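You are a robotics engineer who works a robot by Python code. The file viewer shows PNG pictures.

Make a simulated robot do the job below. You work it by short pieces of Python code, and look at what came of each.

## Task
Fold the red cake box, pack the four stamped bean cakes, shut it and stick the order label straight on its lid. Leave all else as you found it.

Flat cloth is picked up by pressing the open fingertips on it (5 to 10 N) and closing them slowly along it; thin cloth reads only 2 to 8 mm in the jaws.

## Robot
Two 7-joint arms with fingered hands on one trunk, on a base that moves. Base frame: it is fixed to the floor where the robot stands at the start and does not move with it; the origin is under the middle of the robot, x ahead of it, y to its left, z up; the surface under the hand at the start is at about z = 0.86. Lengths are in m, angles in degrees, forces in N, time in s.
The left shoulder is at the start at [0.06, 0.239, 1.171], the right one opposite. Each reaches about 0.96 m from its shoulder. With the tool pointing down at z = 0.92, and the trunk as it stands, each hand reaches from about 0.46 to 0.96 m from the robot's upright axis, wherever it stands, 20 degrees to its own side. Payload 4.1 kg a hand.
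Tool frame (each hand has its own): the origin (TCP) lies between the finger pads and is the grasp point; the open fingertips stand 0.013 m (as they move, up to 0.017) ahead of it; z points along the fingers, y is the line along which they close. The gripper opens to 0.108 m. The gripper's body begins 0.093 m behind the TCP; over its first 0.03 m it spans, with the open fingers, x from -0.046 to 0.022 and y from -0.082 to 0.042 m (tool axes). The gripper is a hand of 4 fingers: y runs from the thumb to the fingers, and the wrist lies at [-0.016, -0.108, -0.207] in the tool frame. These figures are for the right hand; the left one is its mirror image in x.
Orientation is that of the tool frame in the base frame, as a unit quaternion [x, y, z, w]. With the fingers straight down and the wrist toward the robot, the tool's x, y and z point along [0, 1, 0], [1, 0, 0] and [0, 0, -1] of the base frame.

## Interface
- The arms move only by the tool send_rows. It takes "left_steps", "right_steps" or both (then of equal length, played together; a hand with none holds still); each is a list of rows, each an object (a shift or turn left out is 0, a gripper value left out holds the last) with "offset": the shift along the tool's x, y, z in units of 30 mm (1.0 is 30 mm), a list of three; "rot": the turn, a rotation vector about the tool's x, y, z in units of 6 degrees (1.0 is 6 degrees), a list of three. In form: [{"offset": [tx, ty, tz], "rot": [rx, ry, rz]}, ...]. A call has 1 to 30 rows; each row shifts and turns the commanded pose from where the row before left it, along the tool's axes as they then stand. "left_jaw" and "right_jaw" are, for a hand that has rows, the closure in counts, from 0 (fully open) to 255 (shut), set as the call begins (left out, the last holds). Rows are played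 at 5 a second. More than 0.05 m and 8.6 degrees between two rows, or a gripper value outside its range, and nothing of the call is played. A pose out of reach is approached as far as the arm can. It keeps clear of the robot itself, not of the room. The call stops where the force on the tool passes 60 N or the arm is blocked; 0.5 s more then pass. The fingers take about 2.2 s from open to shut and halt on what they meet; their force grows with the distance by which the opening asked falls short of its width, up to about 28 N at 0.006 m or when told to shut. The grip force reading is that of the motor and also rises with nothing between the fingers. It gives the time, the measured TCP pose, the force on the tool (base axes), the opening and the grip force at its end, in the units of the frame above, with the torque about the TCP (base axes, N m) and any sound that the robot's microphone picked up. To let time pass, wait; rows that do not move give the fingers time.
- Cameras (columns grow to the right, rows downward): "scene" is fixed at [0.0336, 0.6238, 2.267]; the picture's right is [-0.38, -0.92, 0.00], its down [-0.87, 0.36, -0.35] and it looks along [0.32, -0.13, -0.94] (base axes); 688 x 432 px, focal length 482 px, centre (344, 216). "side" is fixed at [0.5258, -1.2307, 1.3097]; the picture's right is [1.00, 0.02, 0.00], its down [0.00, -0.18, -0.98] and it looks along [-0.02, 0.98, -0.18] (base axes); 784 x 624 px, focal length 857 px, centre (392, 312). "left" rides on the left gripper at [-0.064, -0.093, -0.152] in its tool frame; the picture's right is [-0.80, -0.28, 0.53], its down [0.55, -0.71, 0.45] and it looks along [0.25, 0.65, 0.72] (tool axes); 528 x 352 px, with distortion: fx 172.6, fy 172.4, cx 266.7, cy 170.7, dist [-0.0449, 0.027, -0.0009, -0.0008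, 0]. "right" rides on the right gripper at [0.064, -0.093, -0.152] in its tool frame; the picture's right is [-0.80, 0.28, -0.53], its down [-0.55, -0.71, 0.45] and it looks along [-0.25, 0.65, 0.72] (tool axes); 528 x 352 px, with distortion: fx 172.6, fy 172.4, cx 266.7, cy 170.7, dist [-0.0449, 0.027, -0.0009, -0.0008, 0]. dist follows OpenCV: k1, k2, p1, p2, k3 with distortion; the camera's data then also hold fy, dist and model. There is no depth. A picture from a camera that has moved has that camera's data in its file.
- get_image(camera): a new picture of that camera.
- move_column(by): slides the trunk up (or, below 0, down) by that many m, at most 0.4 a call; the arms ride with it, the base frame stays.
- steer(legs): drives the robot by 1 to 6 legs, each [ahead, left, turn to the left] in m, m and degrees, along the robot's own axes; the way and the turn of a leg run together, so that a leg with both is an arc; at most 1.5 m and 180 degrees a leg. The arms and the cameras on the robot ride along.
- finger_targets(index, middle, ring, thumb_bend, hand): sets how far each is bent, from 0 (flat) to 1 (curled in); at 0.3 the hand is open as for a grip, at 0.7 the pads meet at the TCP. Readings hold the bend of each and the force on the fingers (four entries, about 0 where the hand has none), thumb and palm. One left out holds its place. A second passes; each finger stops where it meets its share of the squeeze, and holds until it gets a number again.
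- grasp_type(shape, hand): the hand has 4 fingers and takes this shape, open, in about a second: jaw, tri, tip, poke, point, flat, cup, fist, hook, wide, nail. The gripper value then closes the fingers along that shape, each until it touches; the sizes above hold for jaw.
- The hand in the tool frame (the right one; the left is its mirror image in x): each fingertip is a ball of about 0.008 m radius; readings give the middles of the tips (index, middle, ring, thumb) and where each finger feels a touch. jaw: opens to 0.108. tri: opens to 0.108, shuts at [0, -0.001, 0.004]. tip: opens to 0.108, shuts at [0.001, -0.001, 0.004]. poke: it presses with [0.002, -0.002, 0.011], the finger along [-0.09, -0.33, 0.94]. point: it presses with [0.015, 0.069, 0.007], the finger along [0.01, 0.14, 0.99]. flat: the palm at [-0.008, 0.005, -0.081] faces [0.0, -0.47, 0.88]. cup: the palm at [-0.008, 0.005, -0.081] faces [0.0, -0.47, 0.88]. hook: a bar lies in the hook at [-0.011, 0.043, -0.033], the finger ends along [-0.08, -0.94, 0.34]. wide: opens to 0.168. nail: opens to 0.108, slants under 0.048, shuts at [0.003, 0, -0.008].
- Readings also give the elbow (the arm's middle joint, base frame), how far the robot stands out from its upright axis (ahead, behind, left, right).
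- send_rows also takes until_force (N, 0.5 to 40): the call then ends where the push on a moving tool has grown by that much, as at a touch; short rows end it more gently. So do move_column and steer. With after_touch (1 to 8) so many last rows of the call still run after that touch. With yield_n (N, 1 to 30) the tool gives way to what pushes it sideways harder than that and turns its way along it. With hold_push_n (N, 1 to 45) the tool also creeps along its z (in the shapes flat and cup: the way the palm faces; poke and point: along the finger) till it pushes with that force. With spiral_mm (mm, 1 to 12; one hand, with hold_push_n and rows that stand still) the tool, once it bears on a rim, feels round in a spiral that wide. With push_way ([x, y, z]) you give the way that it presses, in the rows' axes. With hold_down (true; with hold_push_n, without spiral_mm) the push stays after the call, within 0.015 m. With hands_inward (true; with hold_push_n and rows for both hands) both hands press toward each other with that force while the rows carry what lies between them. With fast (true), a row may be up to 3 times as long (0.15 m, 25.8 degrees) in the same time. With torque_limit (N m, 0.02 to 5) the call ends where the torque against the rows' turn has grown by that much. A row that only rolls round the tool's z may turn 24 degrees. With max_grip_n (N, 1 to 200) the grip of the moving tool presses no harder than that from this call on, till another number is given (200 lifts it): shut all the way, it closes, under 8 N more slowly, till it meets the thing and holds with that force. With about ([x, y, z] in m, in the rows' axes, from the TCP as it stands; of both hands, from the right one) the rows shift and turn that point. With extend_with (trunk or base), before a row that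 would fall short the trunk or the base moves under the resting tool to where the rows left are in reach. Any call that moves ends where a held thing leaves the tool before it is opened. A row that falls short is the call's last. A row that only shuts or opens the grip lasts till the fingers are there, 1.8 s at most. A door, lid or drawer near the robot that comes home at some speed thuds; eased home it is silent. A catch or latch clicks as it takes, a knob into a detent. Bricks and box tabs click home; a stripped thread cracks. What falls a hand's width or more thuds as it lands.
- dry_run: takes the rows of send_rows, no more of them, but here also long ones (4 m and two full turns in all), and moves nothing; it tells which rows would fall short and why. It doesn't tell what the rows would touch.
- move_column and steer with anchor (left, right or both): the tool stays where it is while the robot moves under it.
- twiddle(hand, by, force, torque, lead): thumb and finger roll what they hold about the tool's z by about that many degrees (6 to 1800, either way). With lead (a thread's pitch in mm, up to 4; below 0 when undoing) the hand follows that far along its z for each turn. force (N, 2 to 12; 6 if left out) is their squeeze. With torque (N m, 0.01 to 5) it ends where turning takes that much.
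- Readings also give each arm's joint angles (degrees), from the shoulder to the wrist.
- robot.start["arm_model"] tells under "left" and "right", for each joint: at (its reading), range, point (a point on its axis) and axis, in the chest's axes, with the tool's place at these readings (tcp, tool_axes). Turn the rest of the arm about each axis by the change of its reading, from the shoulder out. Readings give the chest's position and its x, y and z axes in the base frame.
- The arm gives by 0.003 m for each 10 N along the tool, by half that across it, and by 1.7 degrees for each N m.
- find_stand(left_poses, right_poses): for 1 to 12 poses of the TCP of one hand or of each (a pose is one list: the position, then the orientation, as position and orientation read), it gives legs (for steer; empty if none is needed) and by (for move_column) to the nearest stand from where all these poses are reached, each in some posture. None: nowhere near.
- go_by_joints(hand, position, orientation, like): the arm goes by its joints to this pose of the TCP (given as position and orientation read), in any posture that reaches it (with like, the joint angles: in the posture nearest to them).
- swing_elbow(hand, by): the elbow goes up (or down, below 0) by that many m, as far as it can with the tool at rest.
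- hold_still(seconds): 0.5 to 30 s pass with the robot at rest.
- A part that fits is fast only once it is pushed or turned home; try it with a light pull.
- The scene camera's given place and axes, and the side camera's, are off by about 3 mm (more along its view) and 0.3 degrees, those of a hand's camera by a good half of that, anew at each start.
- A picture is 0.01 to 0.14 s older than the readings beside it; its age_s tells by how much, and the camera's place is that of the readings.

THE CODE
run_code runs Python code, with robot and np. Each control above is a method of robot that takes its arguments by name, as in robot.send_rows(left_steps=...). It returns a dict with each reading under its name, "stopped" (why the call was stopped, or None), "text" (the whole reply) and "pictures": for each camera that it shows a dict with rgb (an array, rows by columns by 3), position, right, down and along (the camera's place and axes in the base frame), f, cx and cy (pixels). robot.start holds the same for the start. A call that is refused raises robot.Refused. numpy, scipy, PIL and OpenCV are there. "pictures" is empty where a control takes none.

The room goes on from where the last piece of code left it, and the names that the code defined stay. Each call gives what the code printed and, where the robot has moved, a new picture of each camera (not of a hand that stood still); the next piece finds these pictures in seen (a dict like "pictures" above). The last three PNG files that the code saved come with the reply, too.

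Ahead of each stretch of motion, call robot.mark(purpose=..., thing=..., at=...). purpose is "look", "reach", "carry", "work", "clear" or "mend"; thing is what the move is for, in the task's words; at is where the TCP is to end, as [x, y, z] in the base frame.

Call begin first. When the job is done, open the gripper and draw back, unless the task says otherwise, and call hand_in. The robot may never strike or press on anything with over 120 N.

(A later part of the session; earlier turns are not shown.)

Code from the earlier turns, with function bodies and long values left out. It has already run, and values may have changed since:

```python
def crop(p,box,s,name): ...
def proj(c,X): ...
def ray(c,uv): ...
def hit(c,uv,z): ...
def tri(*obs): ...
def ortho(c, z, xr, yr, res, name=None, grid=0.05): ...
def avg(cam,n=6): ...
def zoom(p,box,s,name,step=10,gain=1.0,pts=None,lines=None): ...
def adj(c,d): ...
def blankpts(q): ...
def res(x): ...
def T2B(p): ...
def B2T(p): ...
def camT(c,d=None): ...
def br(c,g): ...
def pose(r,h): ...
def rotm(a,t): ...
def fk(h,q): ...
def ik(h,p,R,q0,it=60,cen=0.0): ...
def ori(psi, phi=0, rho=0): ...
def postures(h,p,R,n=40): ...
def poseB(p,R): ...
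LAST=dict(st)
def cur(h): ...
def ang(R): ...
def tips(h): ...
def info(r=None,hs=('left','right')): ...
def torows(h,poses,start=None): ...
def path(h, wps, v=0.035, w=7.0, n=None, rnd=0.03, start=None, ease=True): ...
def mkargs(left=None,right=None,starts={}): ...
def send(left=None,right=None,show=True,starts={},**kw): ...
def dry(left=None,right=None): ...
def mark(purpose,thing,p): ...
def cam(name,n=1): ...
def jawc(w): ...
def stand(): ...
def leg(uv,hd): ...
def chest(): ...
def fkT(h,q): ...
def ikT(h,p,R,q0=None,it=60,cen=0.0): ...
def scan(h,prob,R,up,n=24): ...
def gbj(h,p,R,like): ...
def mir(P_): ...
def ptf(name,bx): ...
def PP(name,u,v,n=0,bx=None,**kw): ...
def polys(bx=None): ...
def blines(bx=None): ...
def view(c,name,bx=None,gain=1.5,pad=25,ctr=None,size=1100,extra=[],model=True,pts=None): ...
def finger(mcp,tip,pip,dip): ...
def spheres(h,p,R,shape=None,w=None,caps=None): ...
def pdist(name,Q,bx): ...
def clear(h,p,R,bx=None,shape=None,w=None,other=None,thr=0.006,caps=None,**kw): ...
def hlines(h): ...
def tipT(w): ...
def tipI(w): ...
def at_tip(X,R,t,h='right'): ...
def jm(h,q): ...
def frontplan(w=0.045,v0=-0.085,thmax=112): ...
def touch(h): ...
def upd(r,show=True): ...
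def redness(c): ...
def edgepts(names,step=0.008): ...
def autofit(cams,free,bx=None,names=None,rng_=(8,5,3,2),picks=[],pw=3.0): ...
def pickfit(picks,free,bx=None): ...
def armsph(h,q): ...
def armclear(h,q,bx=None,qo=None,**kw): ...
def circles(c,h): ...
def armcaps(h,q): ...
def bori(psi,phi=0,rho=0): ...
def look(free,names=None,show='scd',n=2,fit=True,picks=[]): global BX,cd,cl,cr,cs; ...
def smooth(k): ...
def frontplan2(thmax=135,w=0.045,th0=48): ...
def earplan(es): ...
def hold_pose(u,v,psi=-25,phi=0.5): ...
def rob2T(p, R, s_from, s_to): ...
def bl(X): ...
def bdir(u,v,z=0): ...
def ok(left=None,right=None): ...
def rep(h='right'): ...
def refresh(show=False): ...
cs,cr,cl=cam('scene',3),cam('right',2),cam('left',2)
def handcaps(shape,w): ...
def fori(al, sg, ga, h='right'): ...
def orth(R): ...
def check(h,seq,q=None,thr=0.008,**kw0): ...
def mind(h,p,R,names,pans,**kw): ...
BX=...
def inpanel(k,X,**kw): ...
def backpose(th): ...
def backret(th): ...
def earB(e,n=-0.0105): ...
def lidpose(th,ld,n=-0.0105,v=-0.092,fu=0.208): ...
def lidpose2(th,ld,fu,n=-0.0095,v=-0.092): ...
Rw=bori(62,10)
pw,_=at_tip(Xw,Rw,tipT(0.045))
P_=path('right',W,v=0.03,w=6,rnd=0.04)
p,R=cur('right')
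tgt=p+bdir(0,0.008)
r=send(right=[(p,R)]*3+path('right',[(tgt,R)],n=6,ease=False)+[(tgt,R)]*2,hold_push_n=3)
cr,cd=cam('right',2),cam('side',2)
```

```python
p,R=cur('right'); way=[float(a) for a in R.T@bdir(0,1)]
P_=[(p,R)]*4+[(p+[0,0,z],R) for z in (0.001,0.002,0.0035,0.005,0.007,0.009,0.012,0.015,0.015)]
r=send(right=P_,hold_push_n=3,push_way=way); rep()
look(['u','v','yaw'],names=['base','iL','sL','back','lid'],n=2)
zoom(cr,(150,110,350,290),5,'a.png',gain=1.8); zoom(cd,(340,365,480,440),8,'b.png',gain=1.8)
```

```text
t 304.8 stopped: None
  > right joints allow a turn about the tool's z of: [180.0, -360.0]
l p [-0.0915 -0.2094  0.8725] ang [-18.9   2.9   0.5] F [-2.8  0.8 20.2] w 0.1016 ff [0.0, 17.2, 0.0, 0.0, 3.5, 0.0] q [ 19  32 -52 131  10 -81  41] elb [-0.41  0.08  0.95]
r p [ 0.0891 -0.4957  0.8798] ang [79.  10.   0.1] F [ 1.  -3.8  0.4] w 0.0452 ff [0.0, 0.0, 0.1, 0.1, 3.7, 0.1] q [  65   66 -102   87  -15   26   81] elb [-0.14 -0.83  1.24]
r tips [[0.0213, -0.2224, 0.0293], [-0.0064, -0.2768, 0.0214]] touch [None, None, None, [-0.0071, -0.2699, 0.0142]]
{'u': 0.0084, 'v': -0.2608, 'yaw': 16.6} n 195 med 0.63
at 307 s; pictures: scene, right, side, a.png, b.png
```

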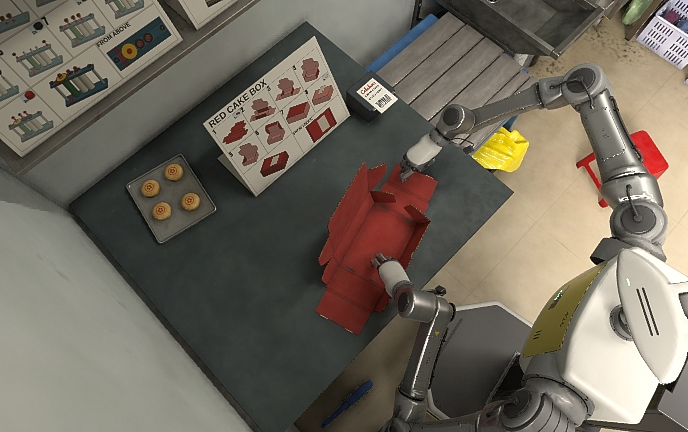

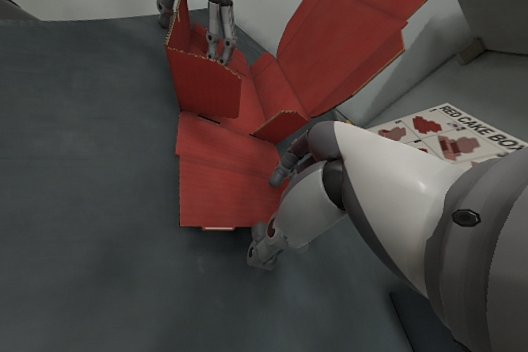

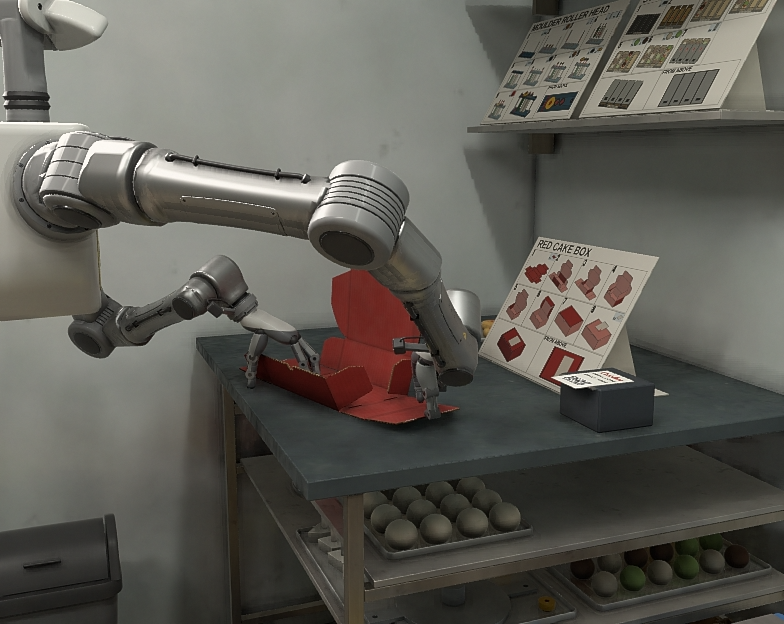

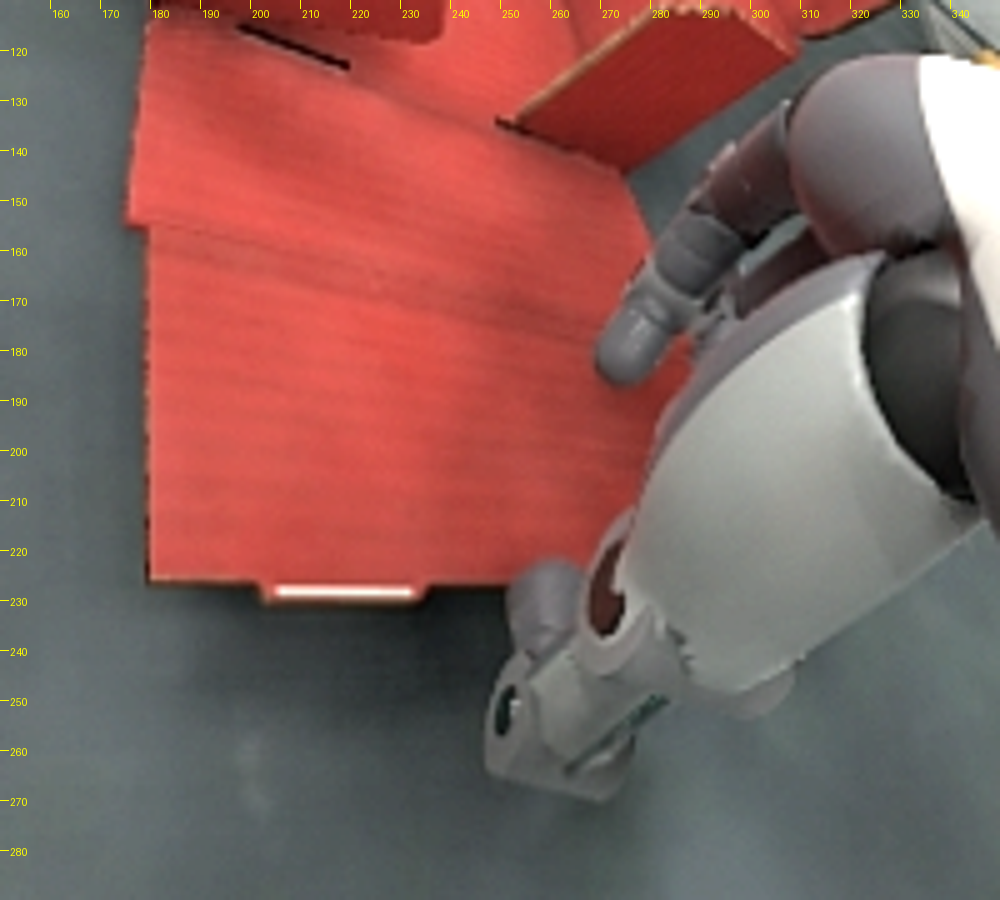

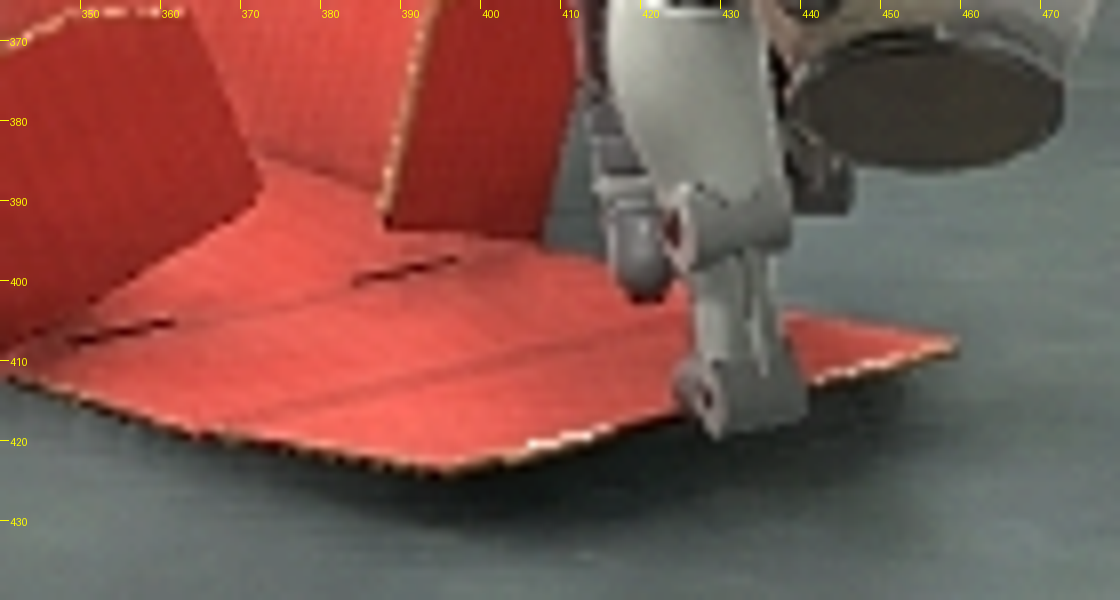

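```python
def sk(s,b,side='R'): return {'s'+side:s,'t'+side:b/2,'i'+side:b/2}
def edgeP(s,b,u=0,a=0.0705,n=0,side='R'):
    sg=-1 if side=='R' else 1
    return PP('i'+side,u,sg*(0.1995+a),n,**sk(s,b,side))
p0,R=cur('right'); E0=edgeP(0,11)
SB=[(1,16),(3,21),(6,26),(10,31),(14,37),(19,43),(24,49),(28,55)]
W=[(p0+edgeP(s,b)-E0,R) for s,b in SB]
for (s,b),pr in zip(SB,W): print(s,b,clear('right',*pr,thr=0.008,**sk(s,b)))
P_=path('right',W,v=0.009,rnd=0.003); print(len(P_))
if ok(right=P_):
    mark('work','right side wall of the cake box',P_[-1][0])
    r=send(right=P_,until_force=6); rep()
    BX.update(sk(28,55))
    look(['u','v','yaw'],names=['base','iL','sL','back','lid'],n=2)
    view(cr,'r.png'); view(cd,'d.png'); view(cl,'l.png')
```

```text
1 16 t3-iR 1, | other i1-m1 235
3 21 t3-iR 1, | other i1-m1 233
6 26 t3-iR 1, | other i1-m1 231
10 31 t3-iR 1, | other i1-m1 227
14 37 t3-iR 1, | other i1-m1 221
19 43 t3-iR 1, | other i2-m1 212
24 49 t3-iR 1, | other i2-m1 201
28 55 t3-iR 1, | other i2-m1 191
15
t 314.3 stopped: None
  > right joints allow a turn about the tool's z of: [150.0, -360.0]
l p [-0.0914 -0.2091  0.8722] ang [-18.7   2.7   0.3] F [-3.1 -1.  19.8] w 0.1015 ff [0.0, 17.5, 0.0, 0.0, 2.6, 0.0] q [ 19  32 -52 131  10 -82  41] elb [-0.41  0.08  0.95]
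r p [ 0.0687 -0.4263  0.9757] ang [78.8  9.9  0.2] F [-0.  -1.4  0.4] w 0.0444 ff [0.0, 0.0, 0.1, 0.0, 2.2, 0.0] q [  82   67 -110   99  -20   20   97] elb [-0.13 -0.8   1.32]
r tips [[0.0241, -0.1504, 0.1251], [-0.0034, -0.2038, 0.1183]] touch [None, None, None, [-0.0043, -0.1982, 0.1092]]
{'u': 0.0085, 'v': -0.2599, 'yaw': 16.7} n 182 med 0.55
r.png box (113, 0, 433, 266) scale 3.5
d.png box (213, 209, 456, 435) scale 4.5
l.png box (0, 0, 382, 352) scale 3.0
at 316 s; pictures: scene, right, side, r.png, d.png, l.png
```

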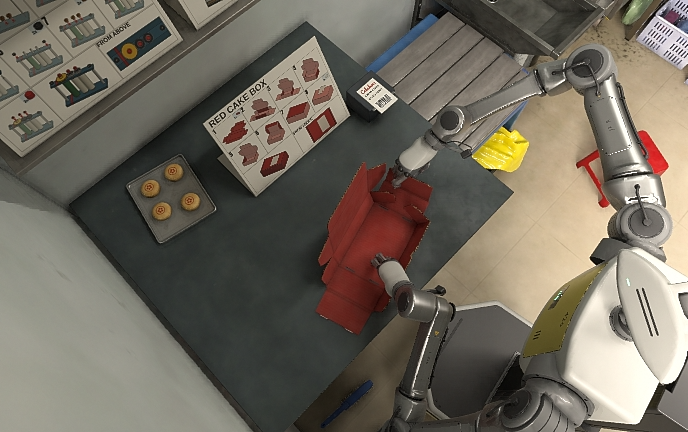

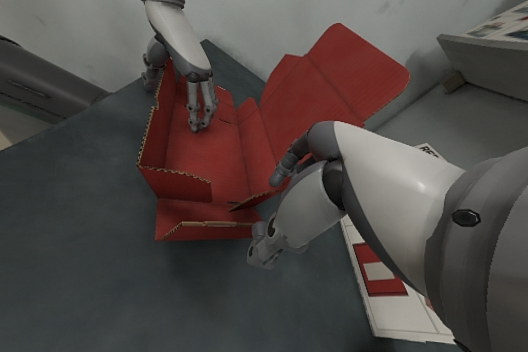

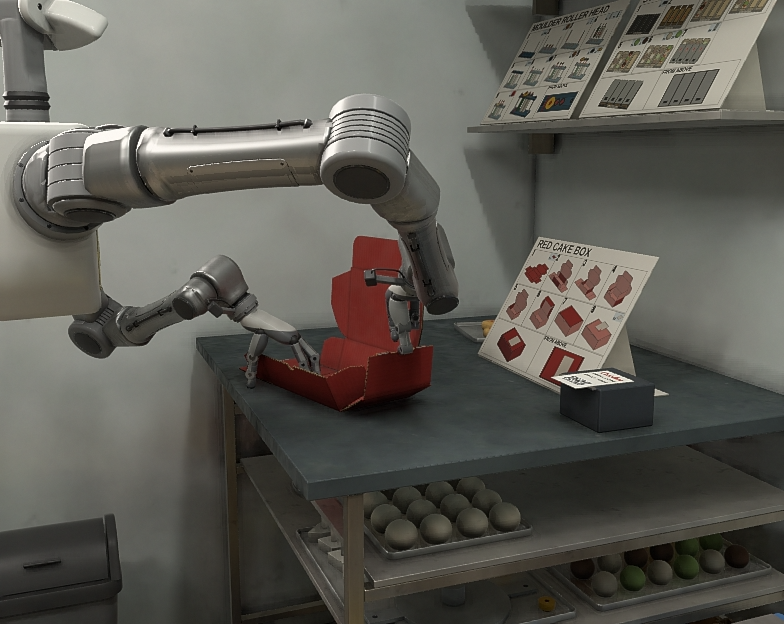

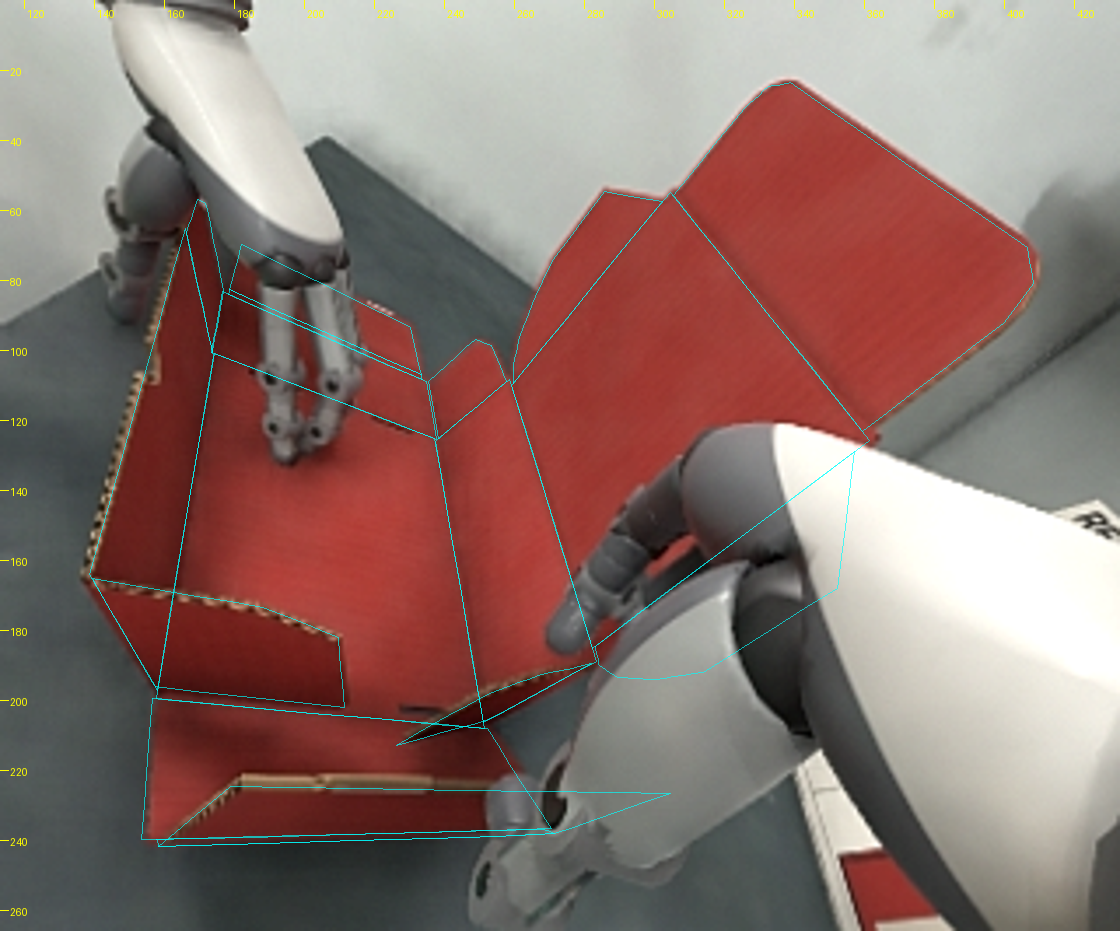

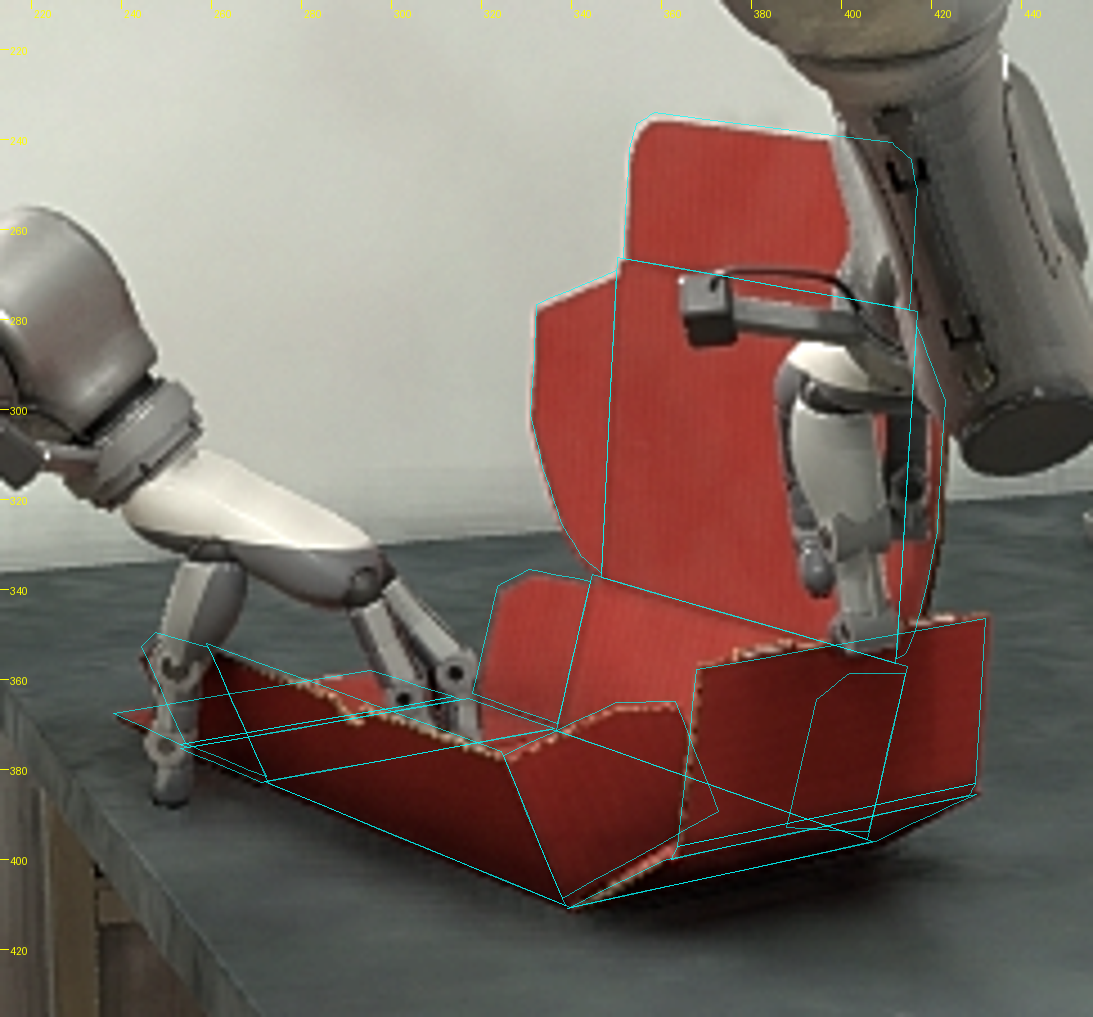

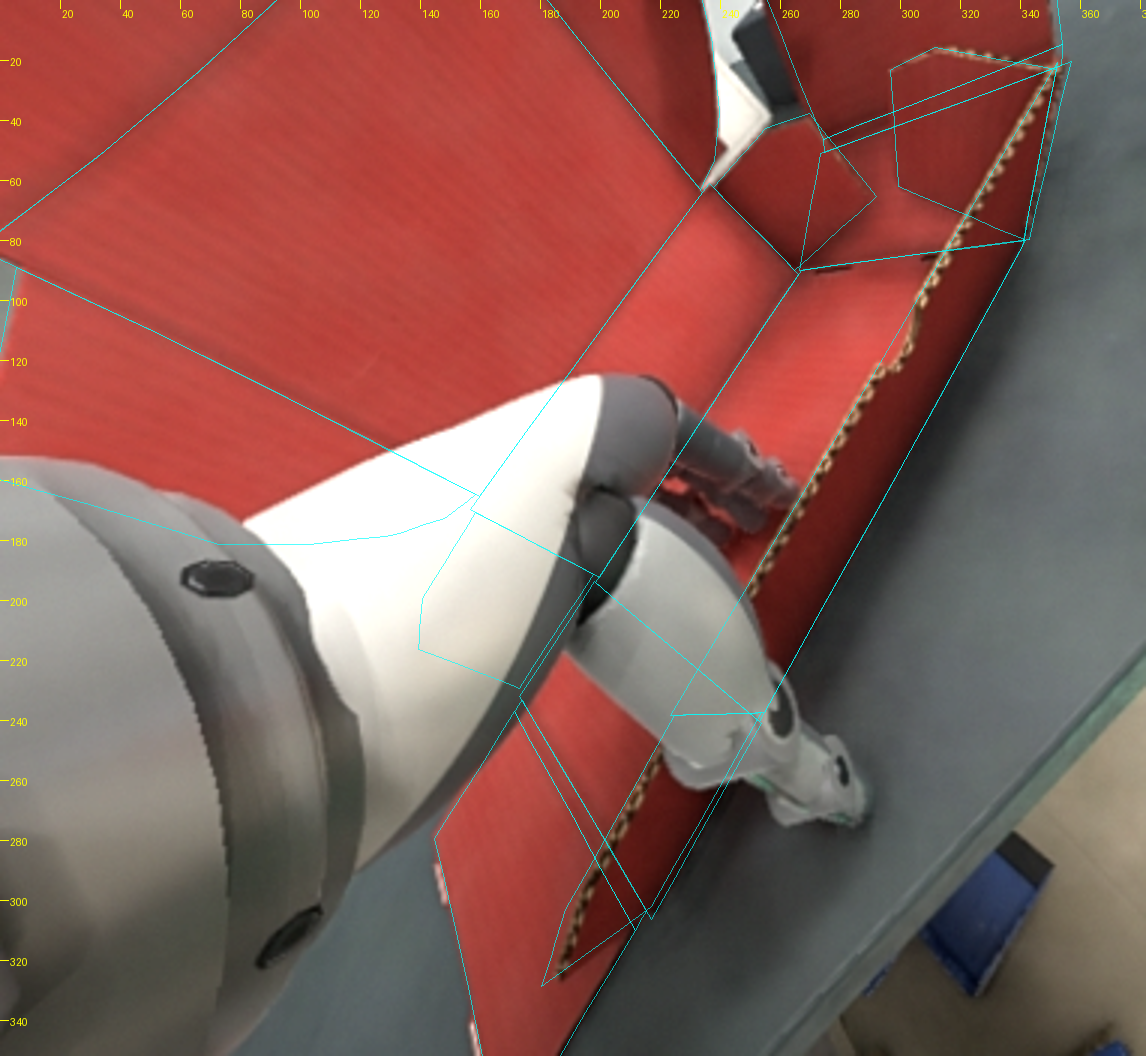

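```python
p0,R=cur('right'); E0=edgeP(28,55)
SB=[(33,64,.0705),(37,76,.0705),(38,88,.0695),(37,99,.066),(35,110,.060)]
W=[(p0+edgeP(s,b,a=a)-E0,R) for s,b,a in SB]
for (s,b,a),pr in zip(SB,W): print(s,b,clear('right',*pr,thr=0.012,**sk(s,b)))
P_=path('right',W,v=0.008,rnd=0.003); print(len(P_))
if ok(right=P_):
    r=send(right=P_,until_force=4); rep()
    BX.update(sk(35,110))
    look(['u','v','yaw'],names=['base','iL','sL','back','lid'],n=2)
    view(cr,'r.png'); view(cd,'d.png'); view(cl,'l.png')
```

```text
33 64 t3-iR 2, | other i2-m1 175
37 76 t3-iR 2, | other i2-m1 156
38 88 t3-iR 2, | other i2-m1 140
37 99 t3-iR 2, | other i2-m1 129
35 110 t3-iR 1, | other i2-m1 123
13
t 322.4 stopped: None
  > right joints allow a turn about the tool's z of: [140.0, -360.0]
l p [-0.0913 -0.2091  0.872 ] ang [-18.9   2.7   0.3] F [-1.4 -0.5 19.1] w 0.1013 ff [0.1, 16.6, 0.0, 0.0, 3.2, 0.0] q [ 19  32 -52 131  10 -82  41] elb [-0.41  0.08  0.95]
r p [ 0.0488 -0.3619  0.9515] ang [78.8  9.9  0.2] F [ 0.9 -0.4  3.7] w 0.0448 ff [0.1, 0.0, 0.0, 0.0, 3.6, 0.1] q [  83   59 -112  100  -20   11  101] elb [-0.1  -0.76  1.31]
r tips [[0.0229, -0.0839, 0.1009], [-0.0047, -0.1372, 0.0941]] touch [None, None, None, [-0.0059, -0.1315, 0.0852]]
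{'u': 0.01, 'v': -0.2567, 'yaw': 16.9} n 180 med 0.72
r.png box (104, 0, 525, 333) scale 2.5
d.png box (213, 208, 453, 435) scale 4.5
l.png box (0, 0, 377, 352) scale 3.0
at 324 s; pictures: scene, right, side, r.png, d.png, l.png
```

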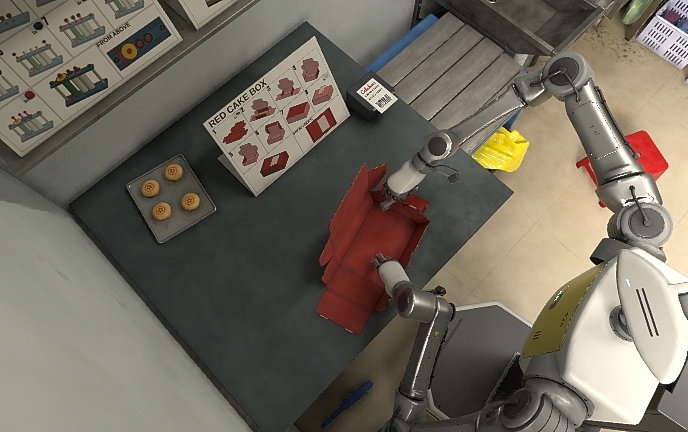

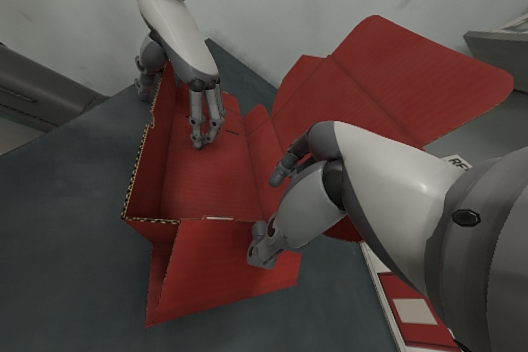

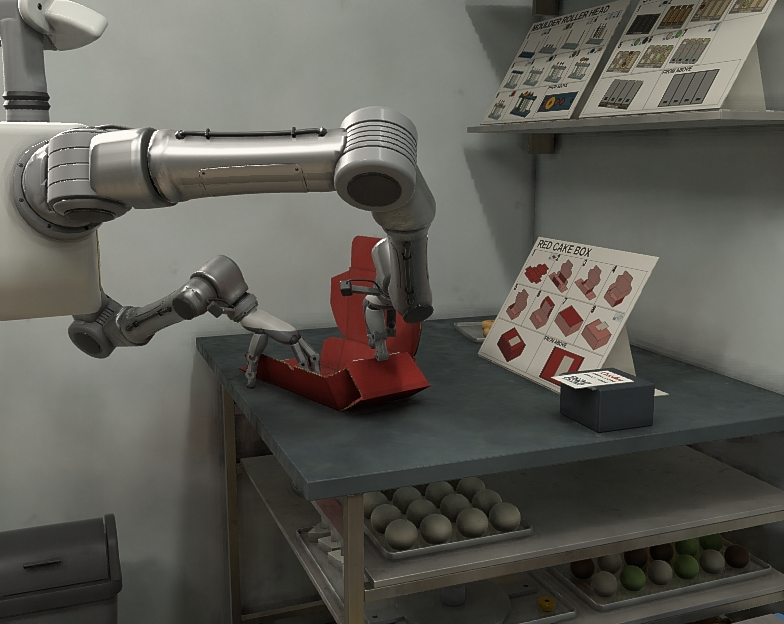

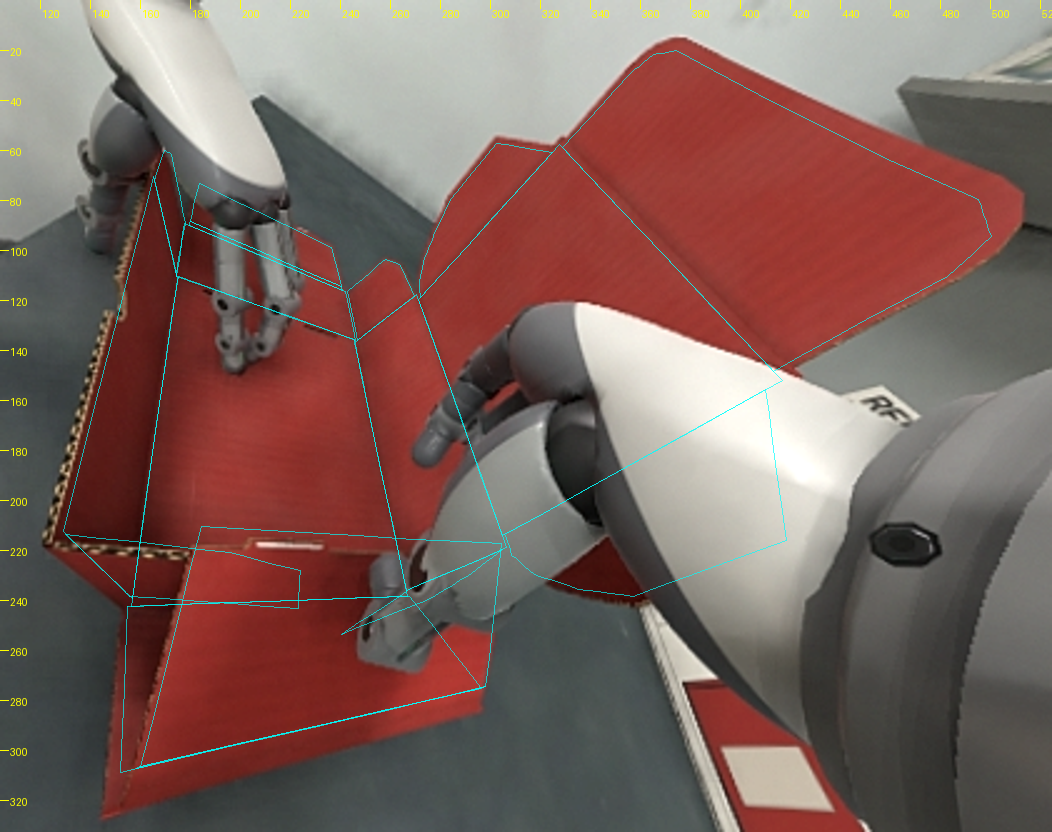

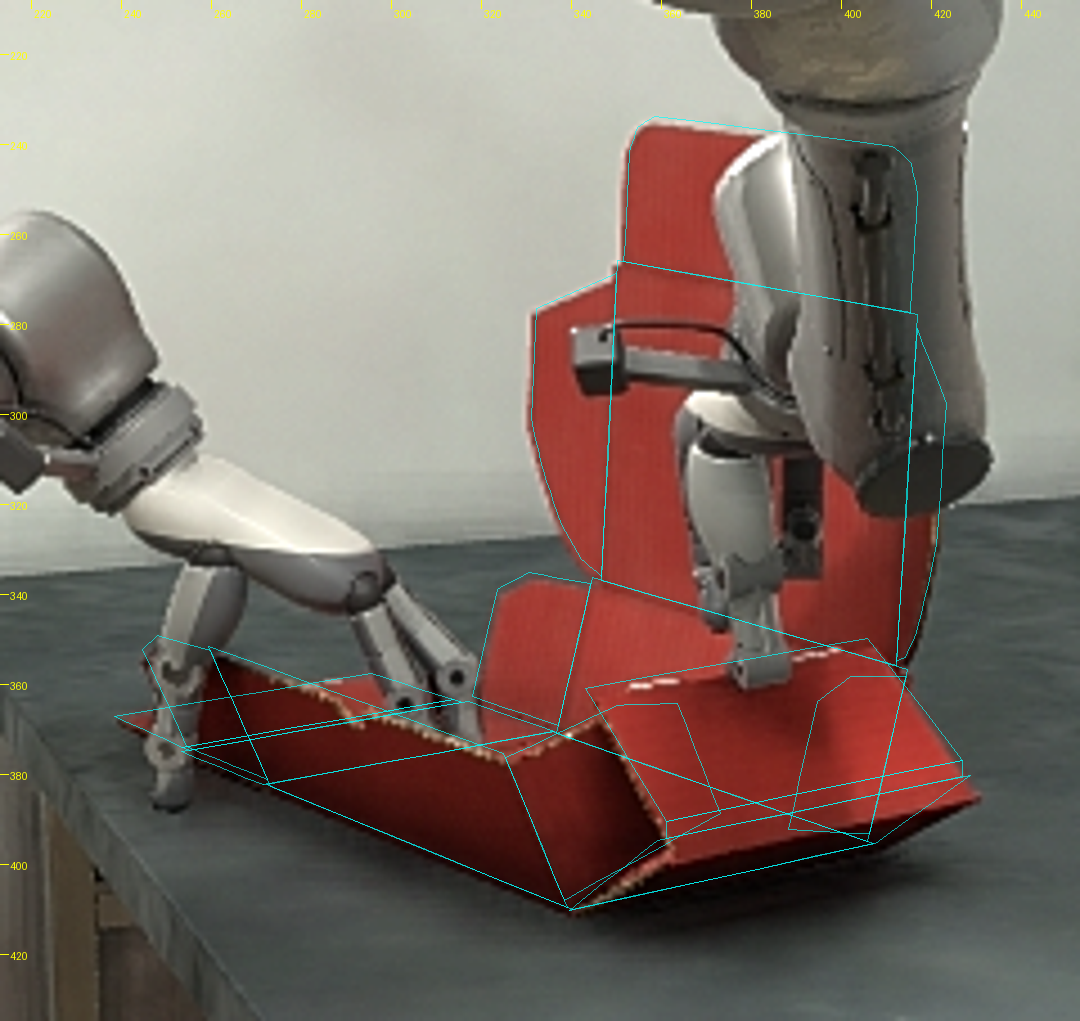

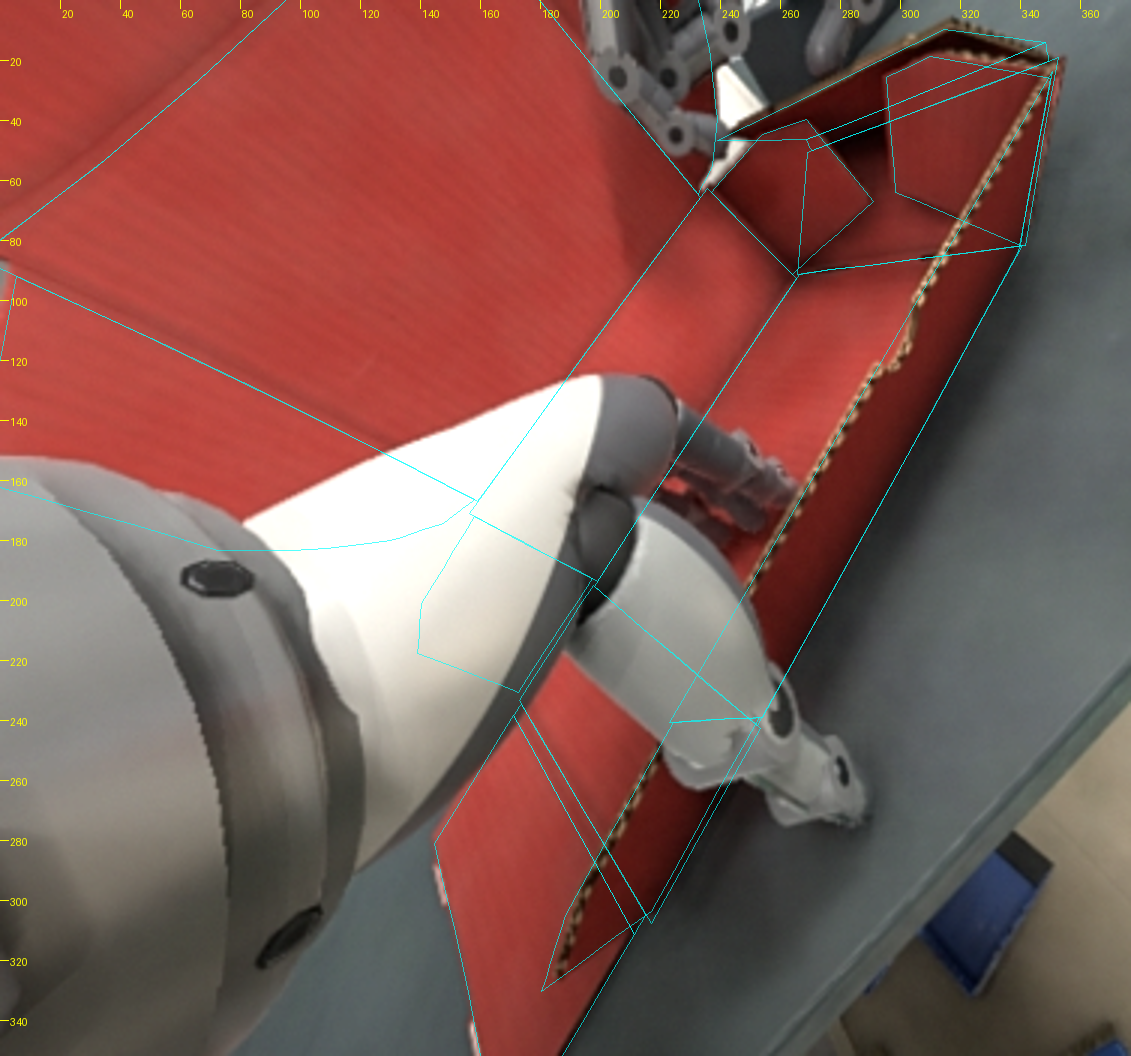

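```python
BX.update(u=0.0088,v=-0.2603,yaw=16.7,front=64); BX.update(sk(29,112))
print(bl(tips('left')).round(3))
for (u,v,psi) in [(-0.02,0.05,-35.5),(0.0,0.025,-33),(0.005,0.025,-33),(0.01,0.025,-33),(0.01,0.03,-30),(0.015,0.03,-30)]:
    H=hold_pose(u,v,psi,2.5); q,e,_=ikT('left',*H)
    print((u,v,psi),bl(H[0]+H[1]@np.array([0.007,-0.0585,0.002])).round(3),clear('left',*H,thr=0.004,front=82),jm('left',q))
def thumbP(w): k=(0.062-(w/2+0.008))/0.054; return np.array([-0.007+0.008*k,-(w/2+0.0075),0.002])
def wz(u,w,z,side='R'): return PP('base',u,(w-0.119) if side=='R' else (0.119-w),z)
def raisepose(s,phi,r,off=0.0095,u=-0.005,w=0.108,psi=90):
    s_=np.radians(s); X=wz(u,-r*np.cos(s_)-off*np.sin(s_),r*np.sin(s_)-off*np.cos(s_))
    return at_tip(X,bori(psi,phi),thumbP(w))
q=None
seq=[]
for s,phi,r,off in [(22,44,0.085,0.018),(22,45,0.072,0.0145),(35,46,0.069,0.012),(50,47,0.065,0.010),(65,49,0.061,0.0095),(80,51,0.059,0.0095),(92,52,0.058,0.0095)]:
    seq.append(((s,phi),raisepose(s,phi,r,off),dict(sk(s,62),front=82,eFR=max(77,s),eBR=max(68,s))))
    print(bl(seq[-1][1][0]+seq[-1][1][1]@thumbP(0.108)).round(3))
q=check('right',seq,shape='jaw',w=0.108,thr=0.012)
```

```text
[[-0.035  0.034  0.009]
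 [-0.025  0.05   0.009]
 [-0.014  0.065  0.013]
 [-0.124  0.118  0.006]]
(-0.02, 0.05, -35.5) [-0.12   0.118  0.007] i3-base 1, m3-base 1, t3-table 0, | other m1-i2 121 j4:14
(0.0, 0.025, -33) [-0.103  0.088  0.007] i3-base 1, m3-base 1, t1-front -13, t2-front -5, t3-table 0, | other m1-i2 95 j4:19
(0.005, 0.025, -33) [-0.098  0.088  0.007] i3-base 1, m3-base 1, t1-front -14, t2-front -10, t3-front 4, t3-table 0, | other palm-i2 93 j4:20
(0.01, 0.025, -33) [-0.093  0.088  0.007] i3-base 1, m3-base 1, t1-front -11, t2-front -11, t3-front -1, t3-table 0, | other palm-i2 90 j4:20
(0.01, 0.03, -30) [-0.096  0.088  0.007] i3-base 1, m3-base 1, t1-front -14, t2-front -11, t3-front 2, t3-table 0, | other palm-i1 92 j4:20
(0.015, 0.03, -30) [-0.091  0.088  0.007] i3-base 1, m3-base 1, t1-front -9, t2-front -11, t3-front -3, t3-table 0, | other palm-i1 90 j4:21
[-0.005 -0.205  0.015]
[-0.005 -0.191  0.014]
[-0.005 -0.182  0.03 ]
[-0.005 -0.168  0.043]
[-0.005 -0.153  0.051]
[-0.005 -0.139  0.056]
[-0.005 -0.126  0.058]
(22, 44) t3-sR 12, t2-tR 9, t3-tR 10, t2-iR 9, t3-iR 10, t3-table 8, | other i3-i1 149 || j6:47  [ 50  52 -80  68  -7  68  58] arm: table 30 box 140(iR) other 356 wall 873
(22, 45) t2-sR 1, t3-sR -0, t2-tR -4, t3-tR -2, t1-iR 6, t2-iR -4, t3-iR -2, t3-table 7, | other i3-i1 138 || j6:48  [ 49  51 -79  69  -6  67  57] arm: table 25 box 128(iR) other 356 wall 873
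(35, 46) t2-sR 2, t3-sR -1, t2-tR -3, t3-tR -2, t2-iR -3, t3-iR -1, | other i3-palm 135 || j6:49  [ 50  52 -79  72  -6  66  59] arm: table 38 box 146(iR) other 356 wall 873
(50, 47) t2-sR 1, t3-sR -1, t2-tR -2, t3-tR -2, t2-iR -2, t3-iR 0, | other i3-palm 125 || j6:51  [ 50  52 -78  74  -5  64  60] arm: table 47 box 147(iR) other 346 wall 873
(65, 49) t2-sR 1, t3-sR 1, t2-tR 1, t3-tR 1, t2-iR 2, t3-iR 4, | other i3-palm 117 || j6:52  [ 50  51 -77  75  -4  63  60] arm: table 48 box 141(wR) other 333 wall 873
(80, 51) t2-eFR 12, t3-eFR 4, t2-sR 5, t3-sR 1, t2-tR 5, t3-tR 5, t2-iR 8, t3-iR 10, | other i3-palm 110 || j6:53  [ 49  50 -76  76  -3  62  59] arm: table 47 box 130(wR) other 320 wall 873
(92, 52) t3-eFR 6, t2-sR 9, t3-sR 1, t2-tR 9, t3-tR 7, | other i3-palm 102 || j6:54  [ 49  49 -76  77  -3  61  59] arm: table 46 box 121(wR) other 308 wall 868
at 324 s; pictures: none, as the robot has not moved
```

```python
H=hold_pose(-0.008,0.025,-33,2.5); print(clear('left',*H,thr=0.004,front=82))
p,R=cur('left')
PL=path('left',[(p+[0,0,0.008],R),(H[0]+[0,0,0.005],H[1]),(H[0]+[0,0,0.001],H[1])],v=0.008,rnd=0.004)
p0,R=cur('right'); E0=edgeP(29,112,a=0.064)
W=[(p0+edgeP(s,b,a=0.064)-E0+[0,0,dz],R) for s,b,dz in [(28,95,0),(25,78,0.002),(22,62,0.016)]]+[(wz(-0.012,-0.080,0.140),bori(88,40))]
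PR=path('right',W,v=0.016,w=6,rnd=0.012)
for pr in PR: print(clear('right',*pr,thr=0.01,**sk(22,62)))
print(clear('right',*PR[-1],thr=0.02,shape='jaw',w=0.108,**sk(22,62)))
if ok(left=PL) and ok(right=PR):
    mark('work','front wall of the cake box',H[0])
    r=send(left=PL,show=False)
    r=send(left=[cur('left')]*5,hold_push_n=20,hold_down=True); rep('left')
    mark('clear','right side wall of the cake box',PR[-1][0])
    r=send(right=path('right',W,v=0.016,w=6,rnd=0.012),show=False)
    r=upd(robot.grasp_type(shape='jaw',hand='right'))
    BX.update(sk(22,62)); BX['front']=80
    look(['u','v','yaw','front','sR','tR','iR'],names=['base','iL','sL','back','lid','front','sR','iR'],n=2)
    view(cr,'r.png'); view(cd,'d.png'); view(cs,'s.png')
```

```text
i3-base 1, m3-base 1, t1-front -5, t2-front 3, t3-table 0, | other m1-i2 97
| other i2-m1 130
| other i2-m1 143
t2-iR 5, t3-iR 7, | other i2-m1 157
t2-iR 7, t3-iR 7, | other i2-m1 171
t3-iR 8, | other i2-m1 185
| other i2-palm 192
| other i2-palm 196
| other i2-palm 200
| other i2-palm 204
| other i2-palm 209
| other i2-palm 215
| other i2-palm 221
| other i2-palm 225
| other i3-palm 199
t 329.8 stopped: None
  > left joints allow a turn about the tool's z of: [190.0, -60.0]
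l p [-0.0673 -0.23    0.8717] ang [-16.2   2.8   0.2] F [-2.3 -0.1 19.4] w 0.1045 ff [0.1, 17.0, 0.0, 0.1, 2.8, 0.1] q [ 21  27 -52 126   8 -83  43] elb [-0.38  0.06  0.94]
r p [ 0.0476 -0.3612  0.9505] ang [78.8  9.9  0.2] F [ 0.  -1.8  1.7] w 0.0453 ff [0.0, 0.0, 0.0, 0.0, 2.0, 0.0] q [  82   59 -112  100  -20   11  101] elb [-0.1  -0.76  1.3 ]
l tips [[-0.0164, 0.0095, 0.0093], [-0.1121, 0.0914, 0.0045]] touch [None, [-0.0004, 0.0228, 0.0018], None, [-0.1138, 0.0915, -0.0009]]
t 334.5 stopped: None
l p [-0.0675 -0.2302  0.8717] ang [-16.4   2.8   0. ] F [ 5.5 -1.8 21.8] w 0.1009 ff [0.0, 18.1, 0.0, 0.0, 4.1, 0.0] q [ 22  27 -52 126   8 -83  43] elb [-0.39  0.06  0.95]
r p [ 0.0551 -0.4544  1.0013] ang [104.8  40.2  -0. ] F [-0.3  0.2 -1. ] w 0.103 ff [0.1, 0.0, 0.0, 0.0, 0.0, 0.1] q [ 59  64 -86  80  -2  64  61] elb [-0.15 -0.82  1.21]
{'u': 0.008, 'v': -0.2603, 'yaw': 16.9, 'front': 78.9, 'sR': 13.0, 'tR': 31.6, 'iR': 33.5} n 440 med 0.46
r.png box (125, 112, 384, 327) scale 4.0
d.png box (212, 209, 461, 436) scale 4.5
s.png box (290, 136, 459, 361) scale 5.0
at 336 s; pictures: scene, right, left, side, r.png, d.png, s.png
```

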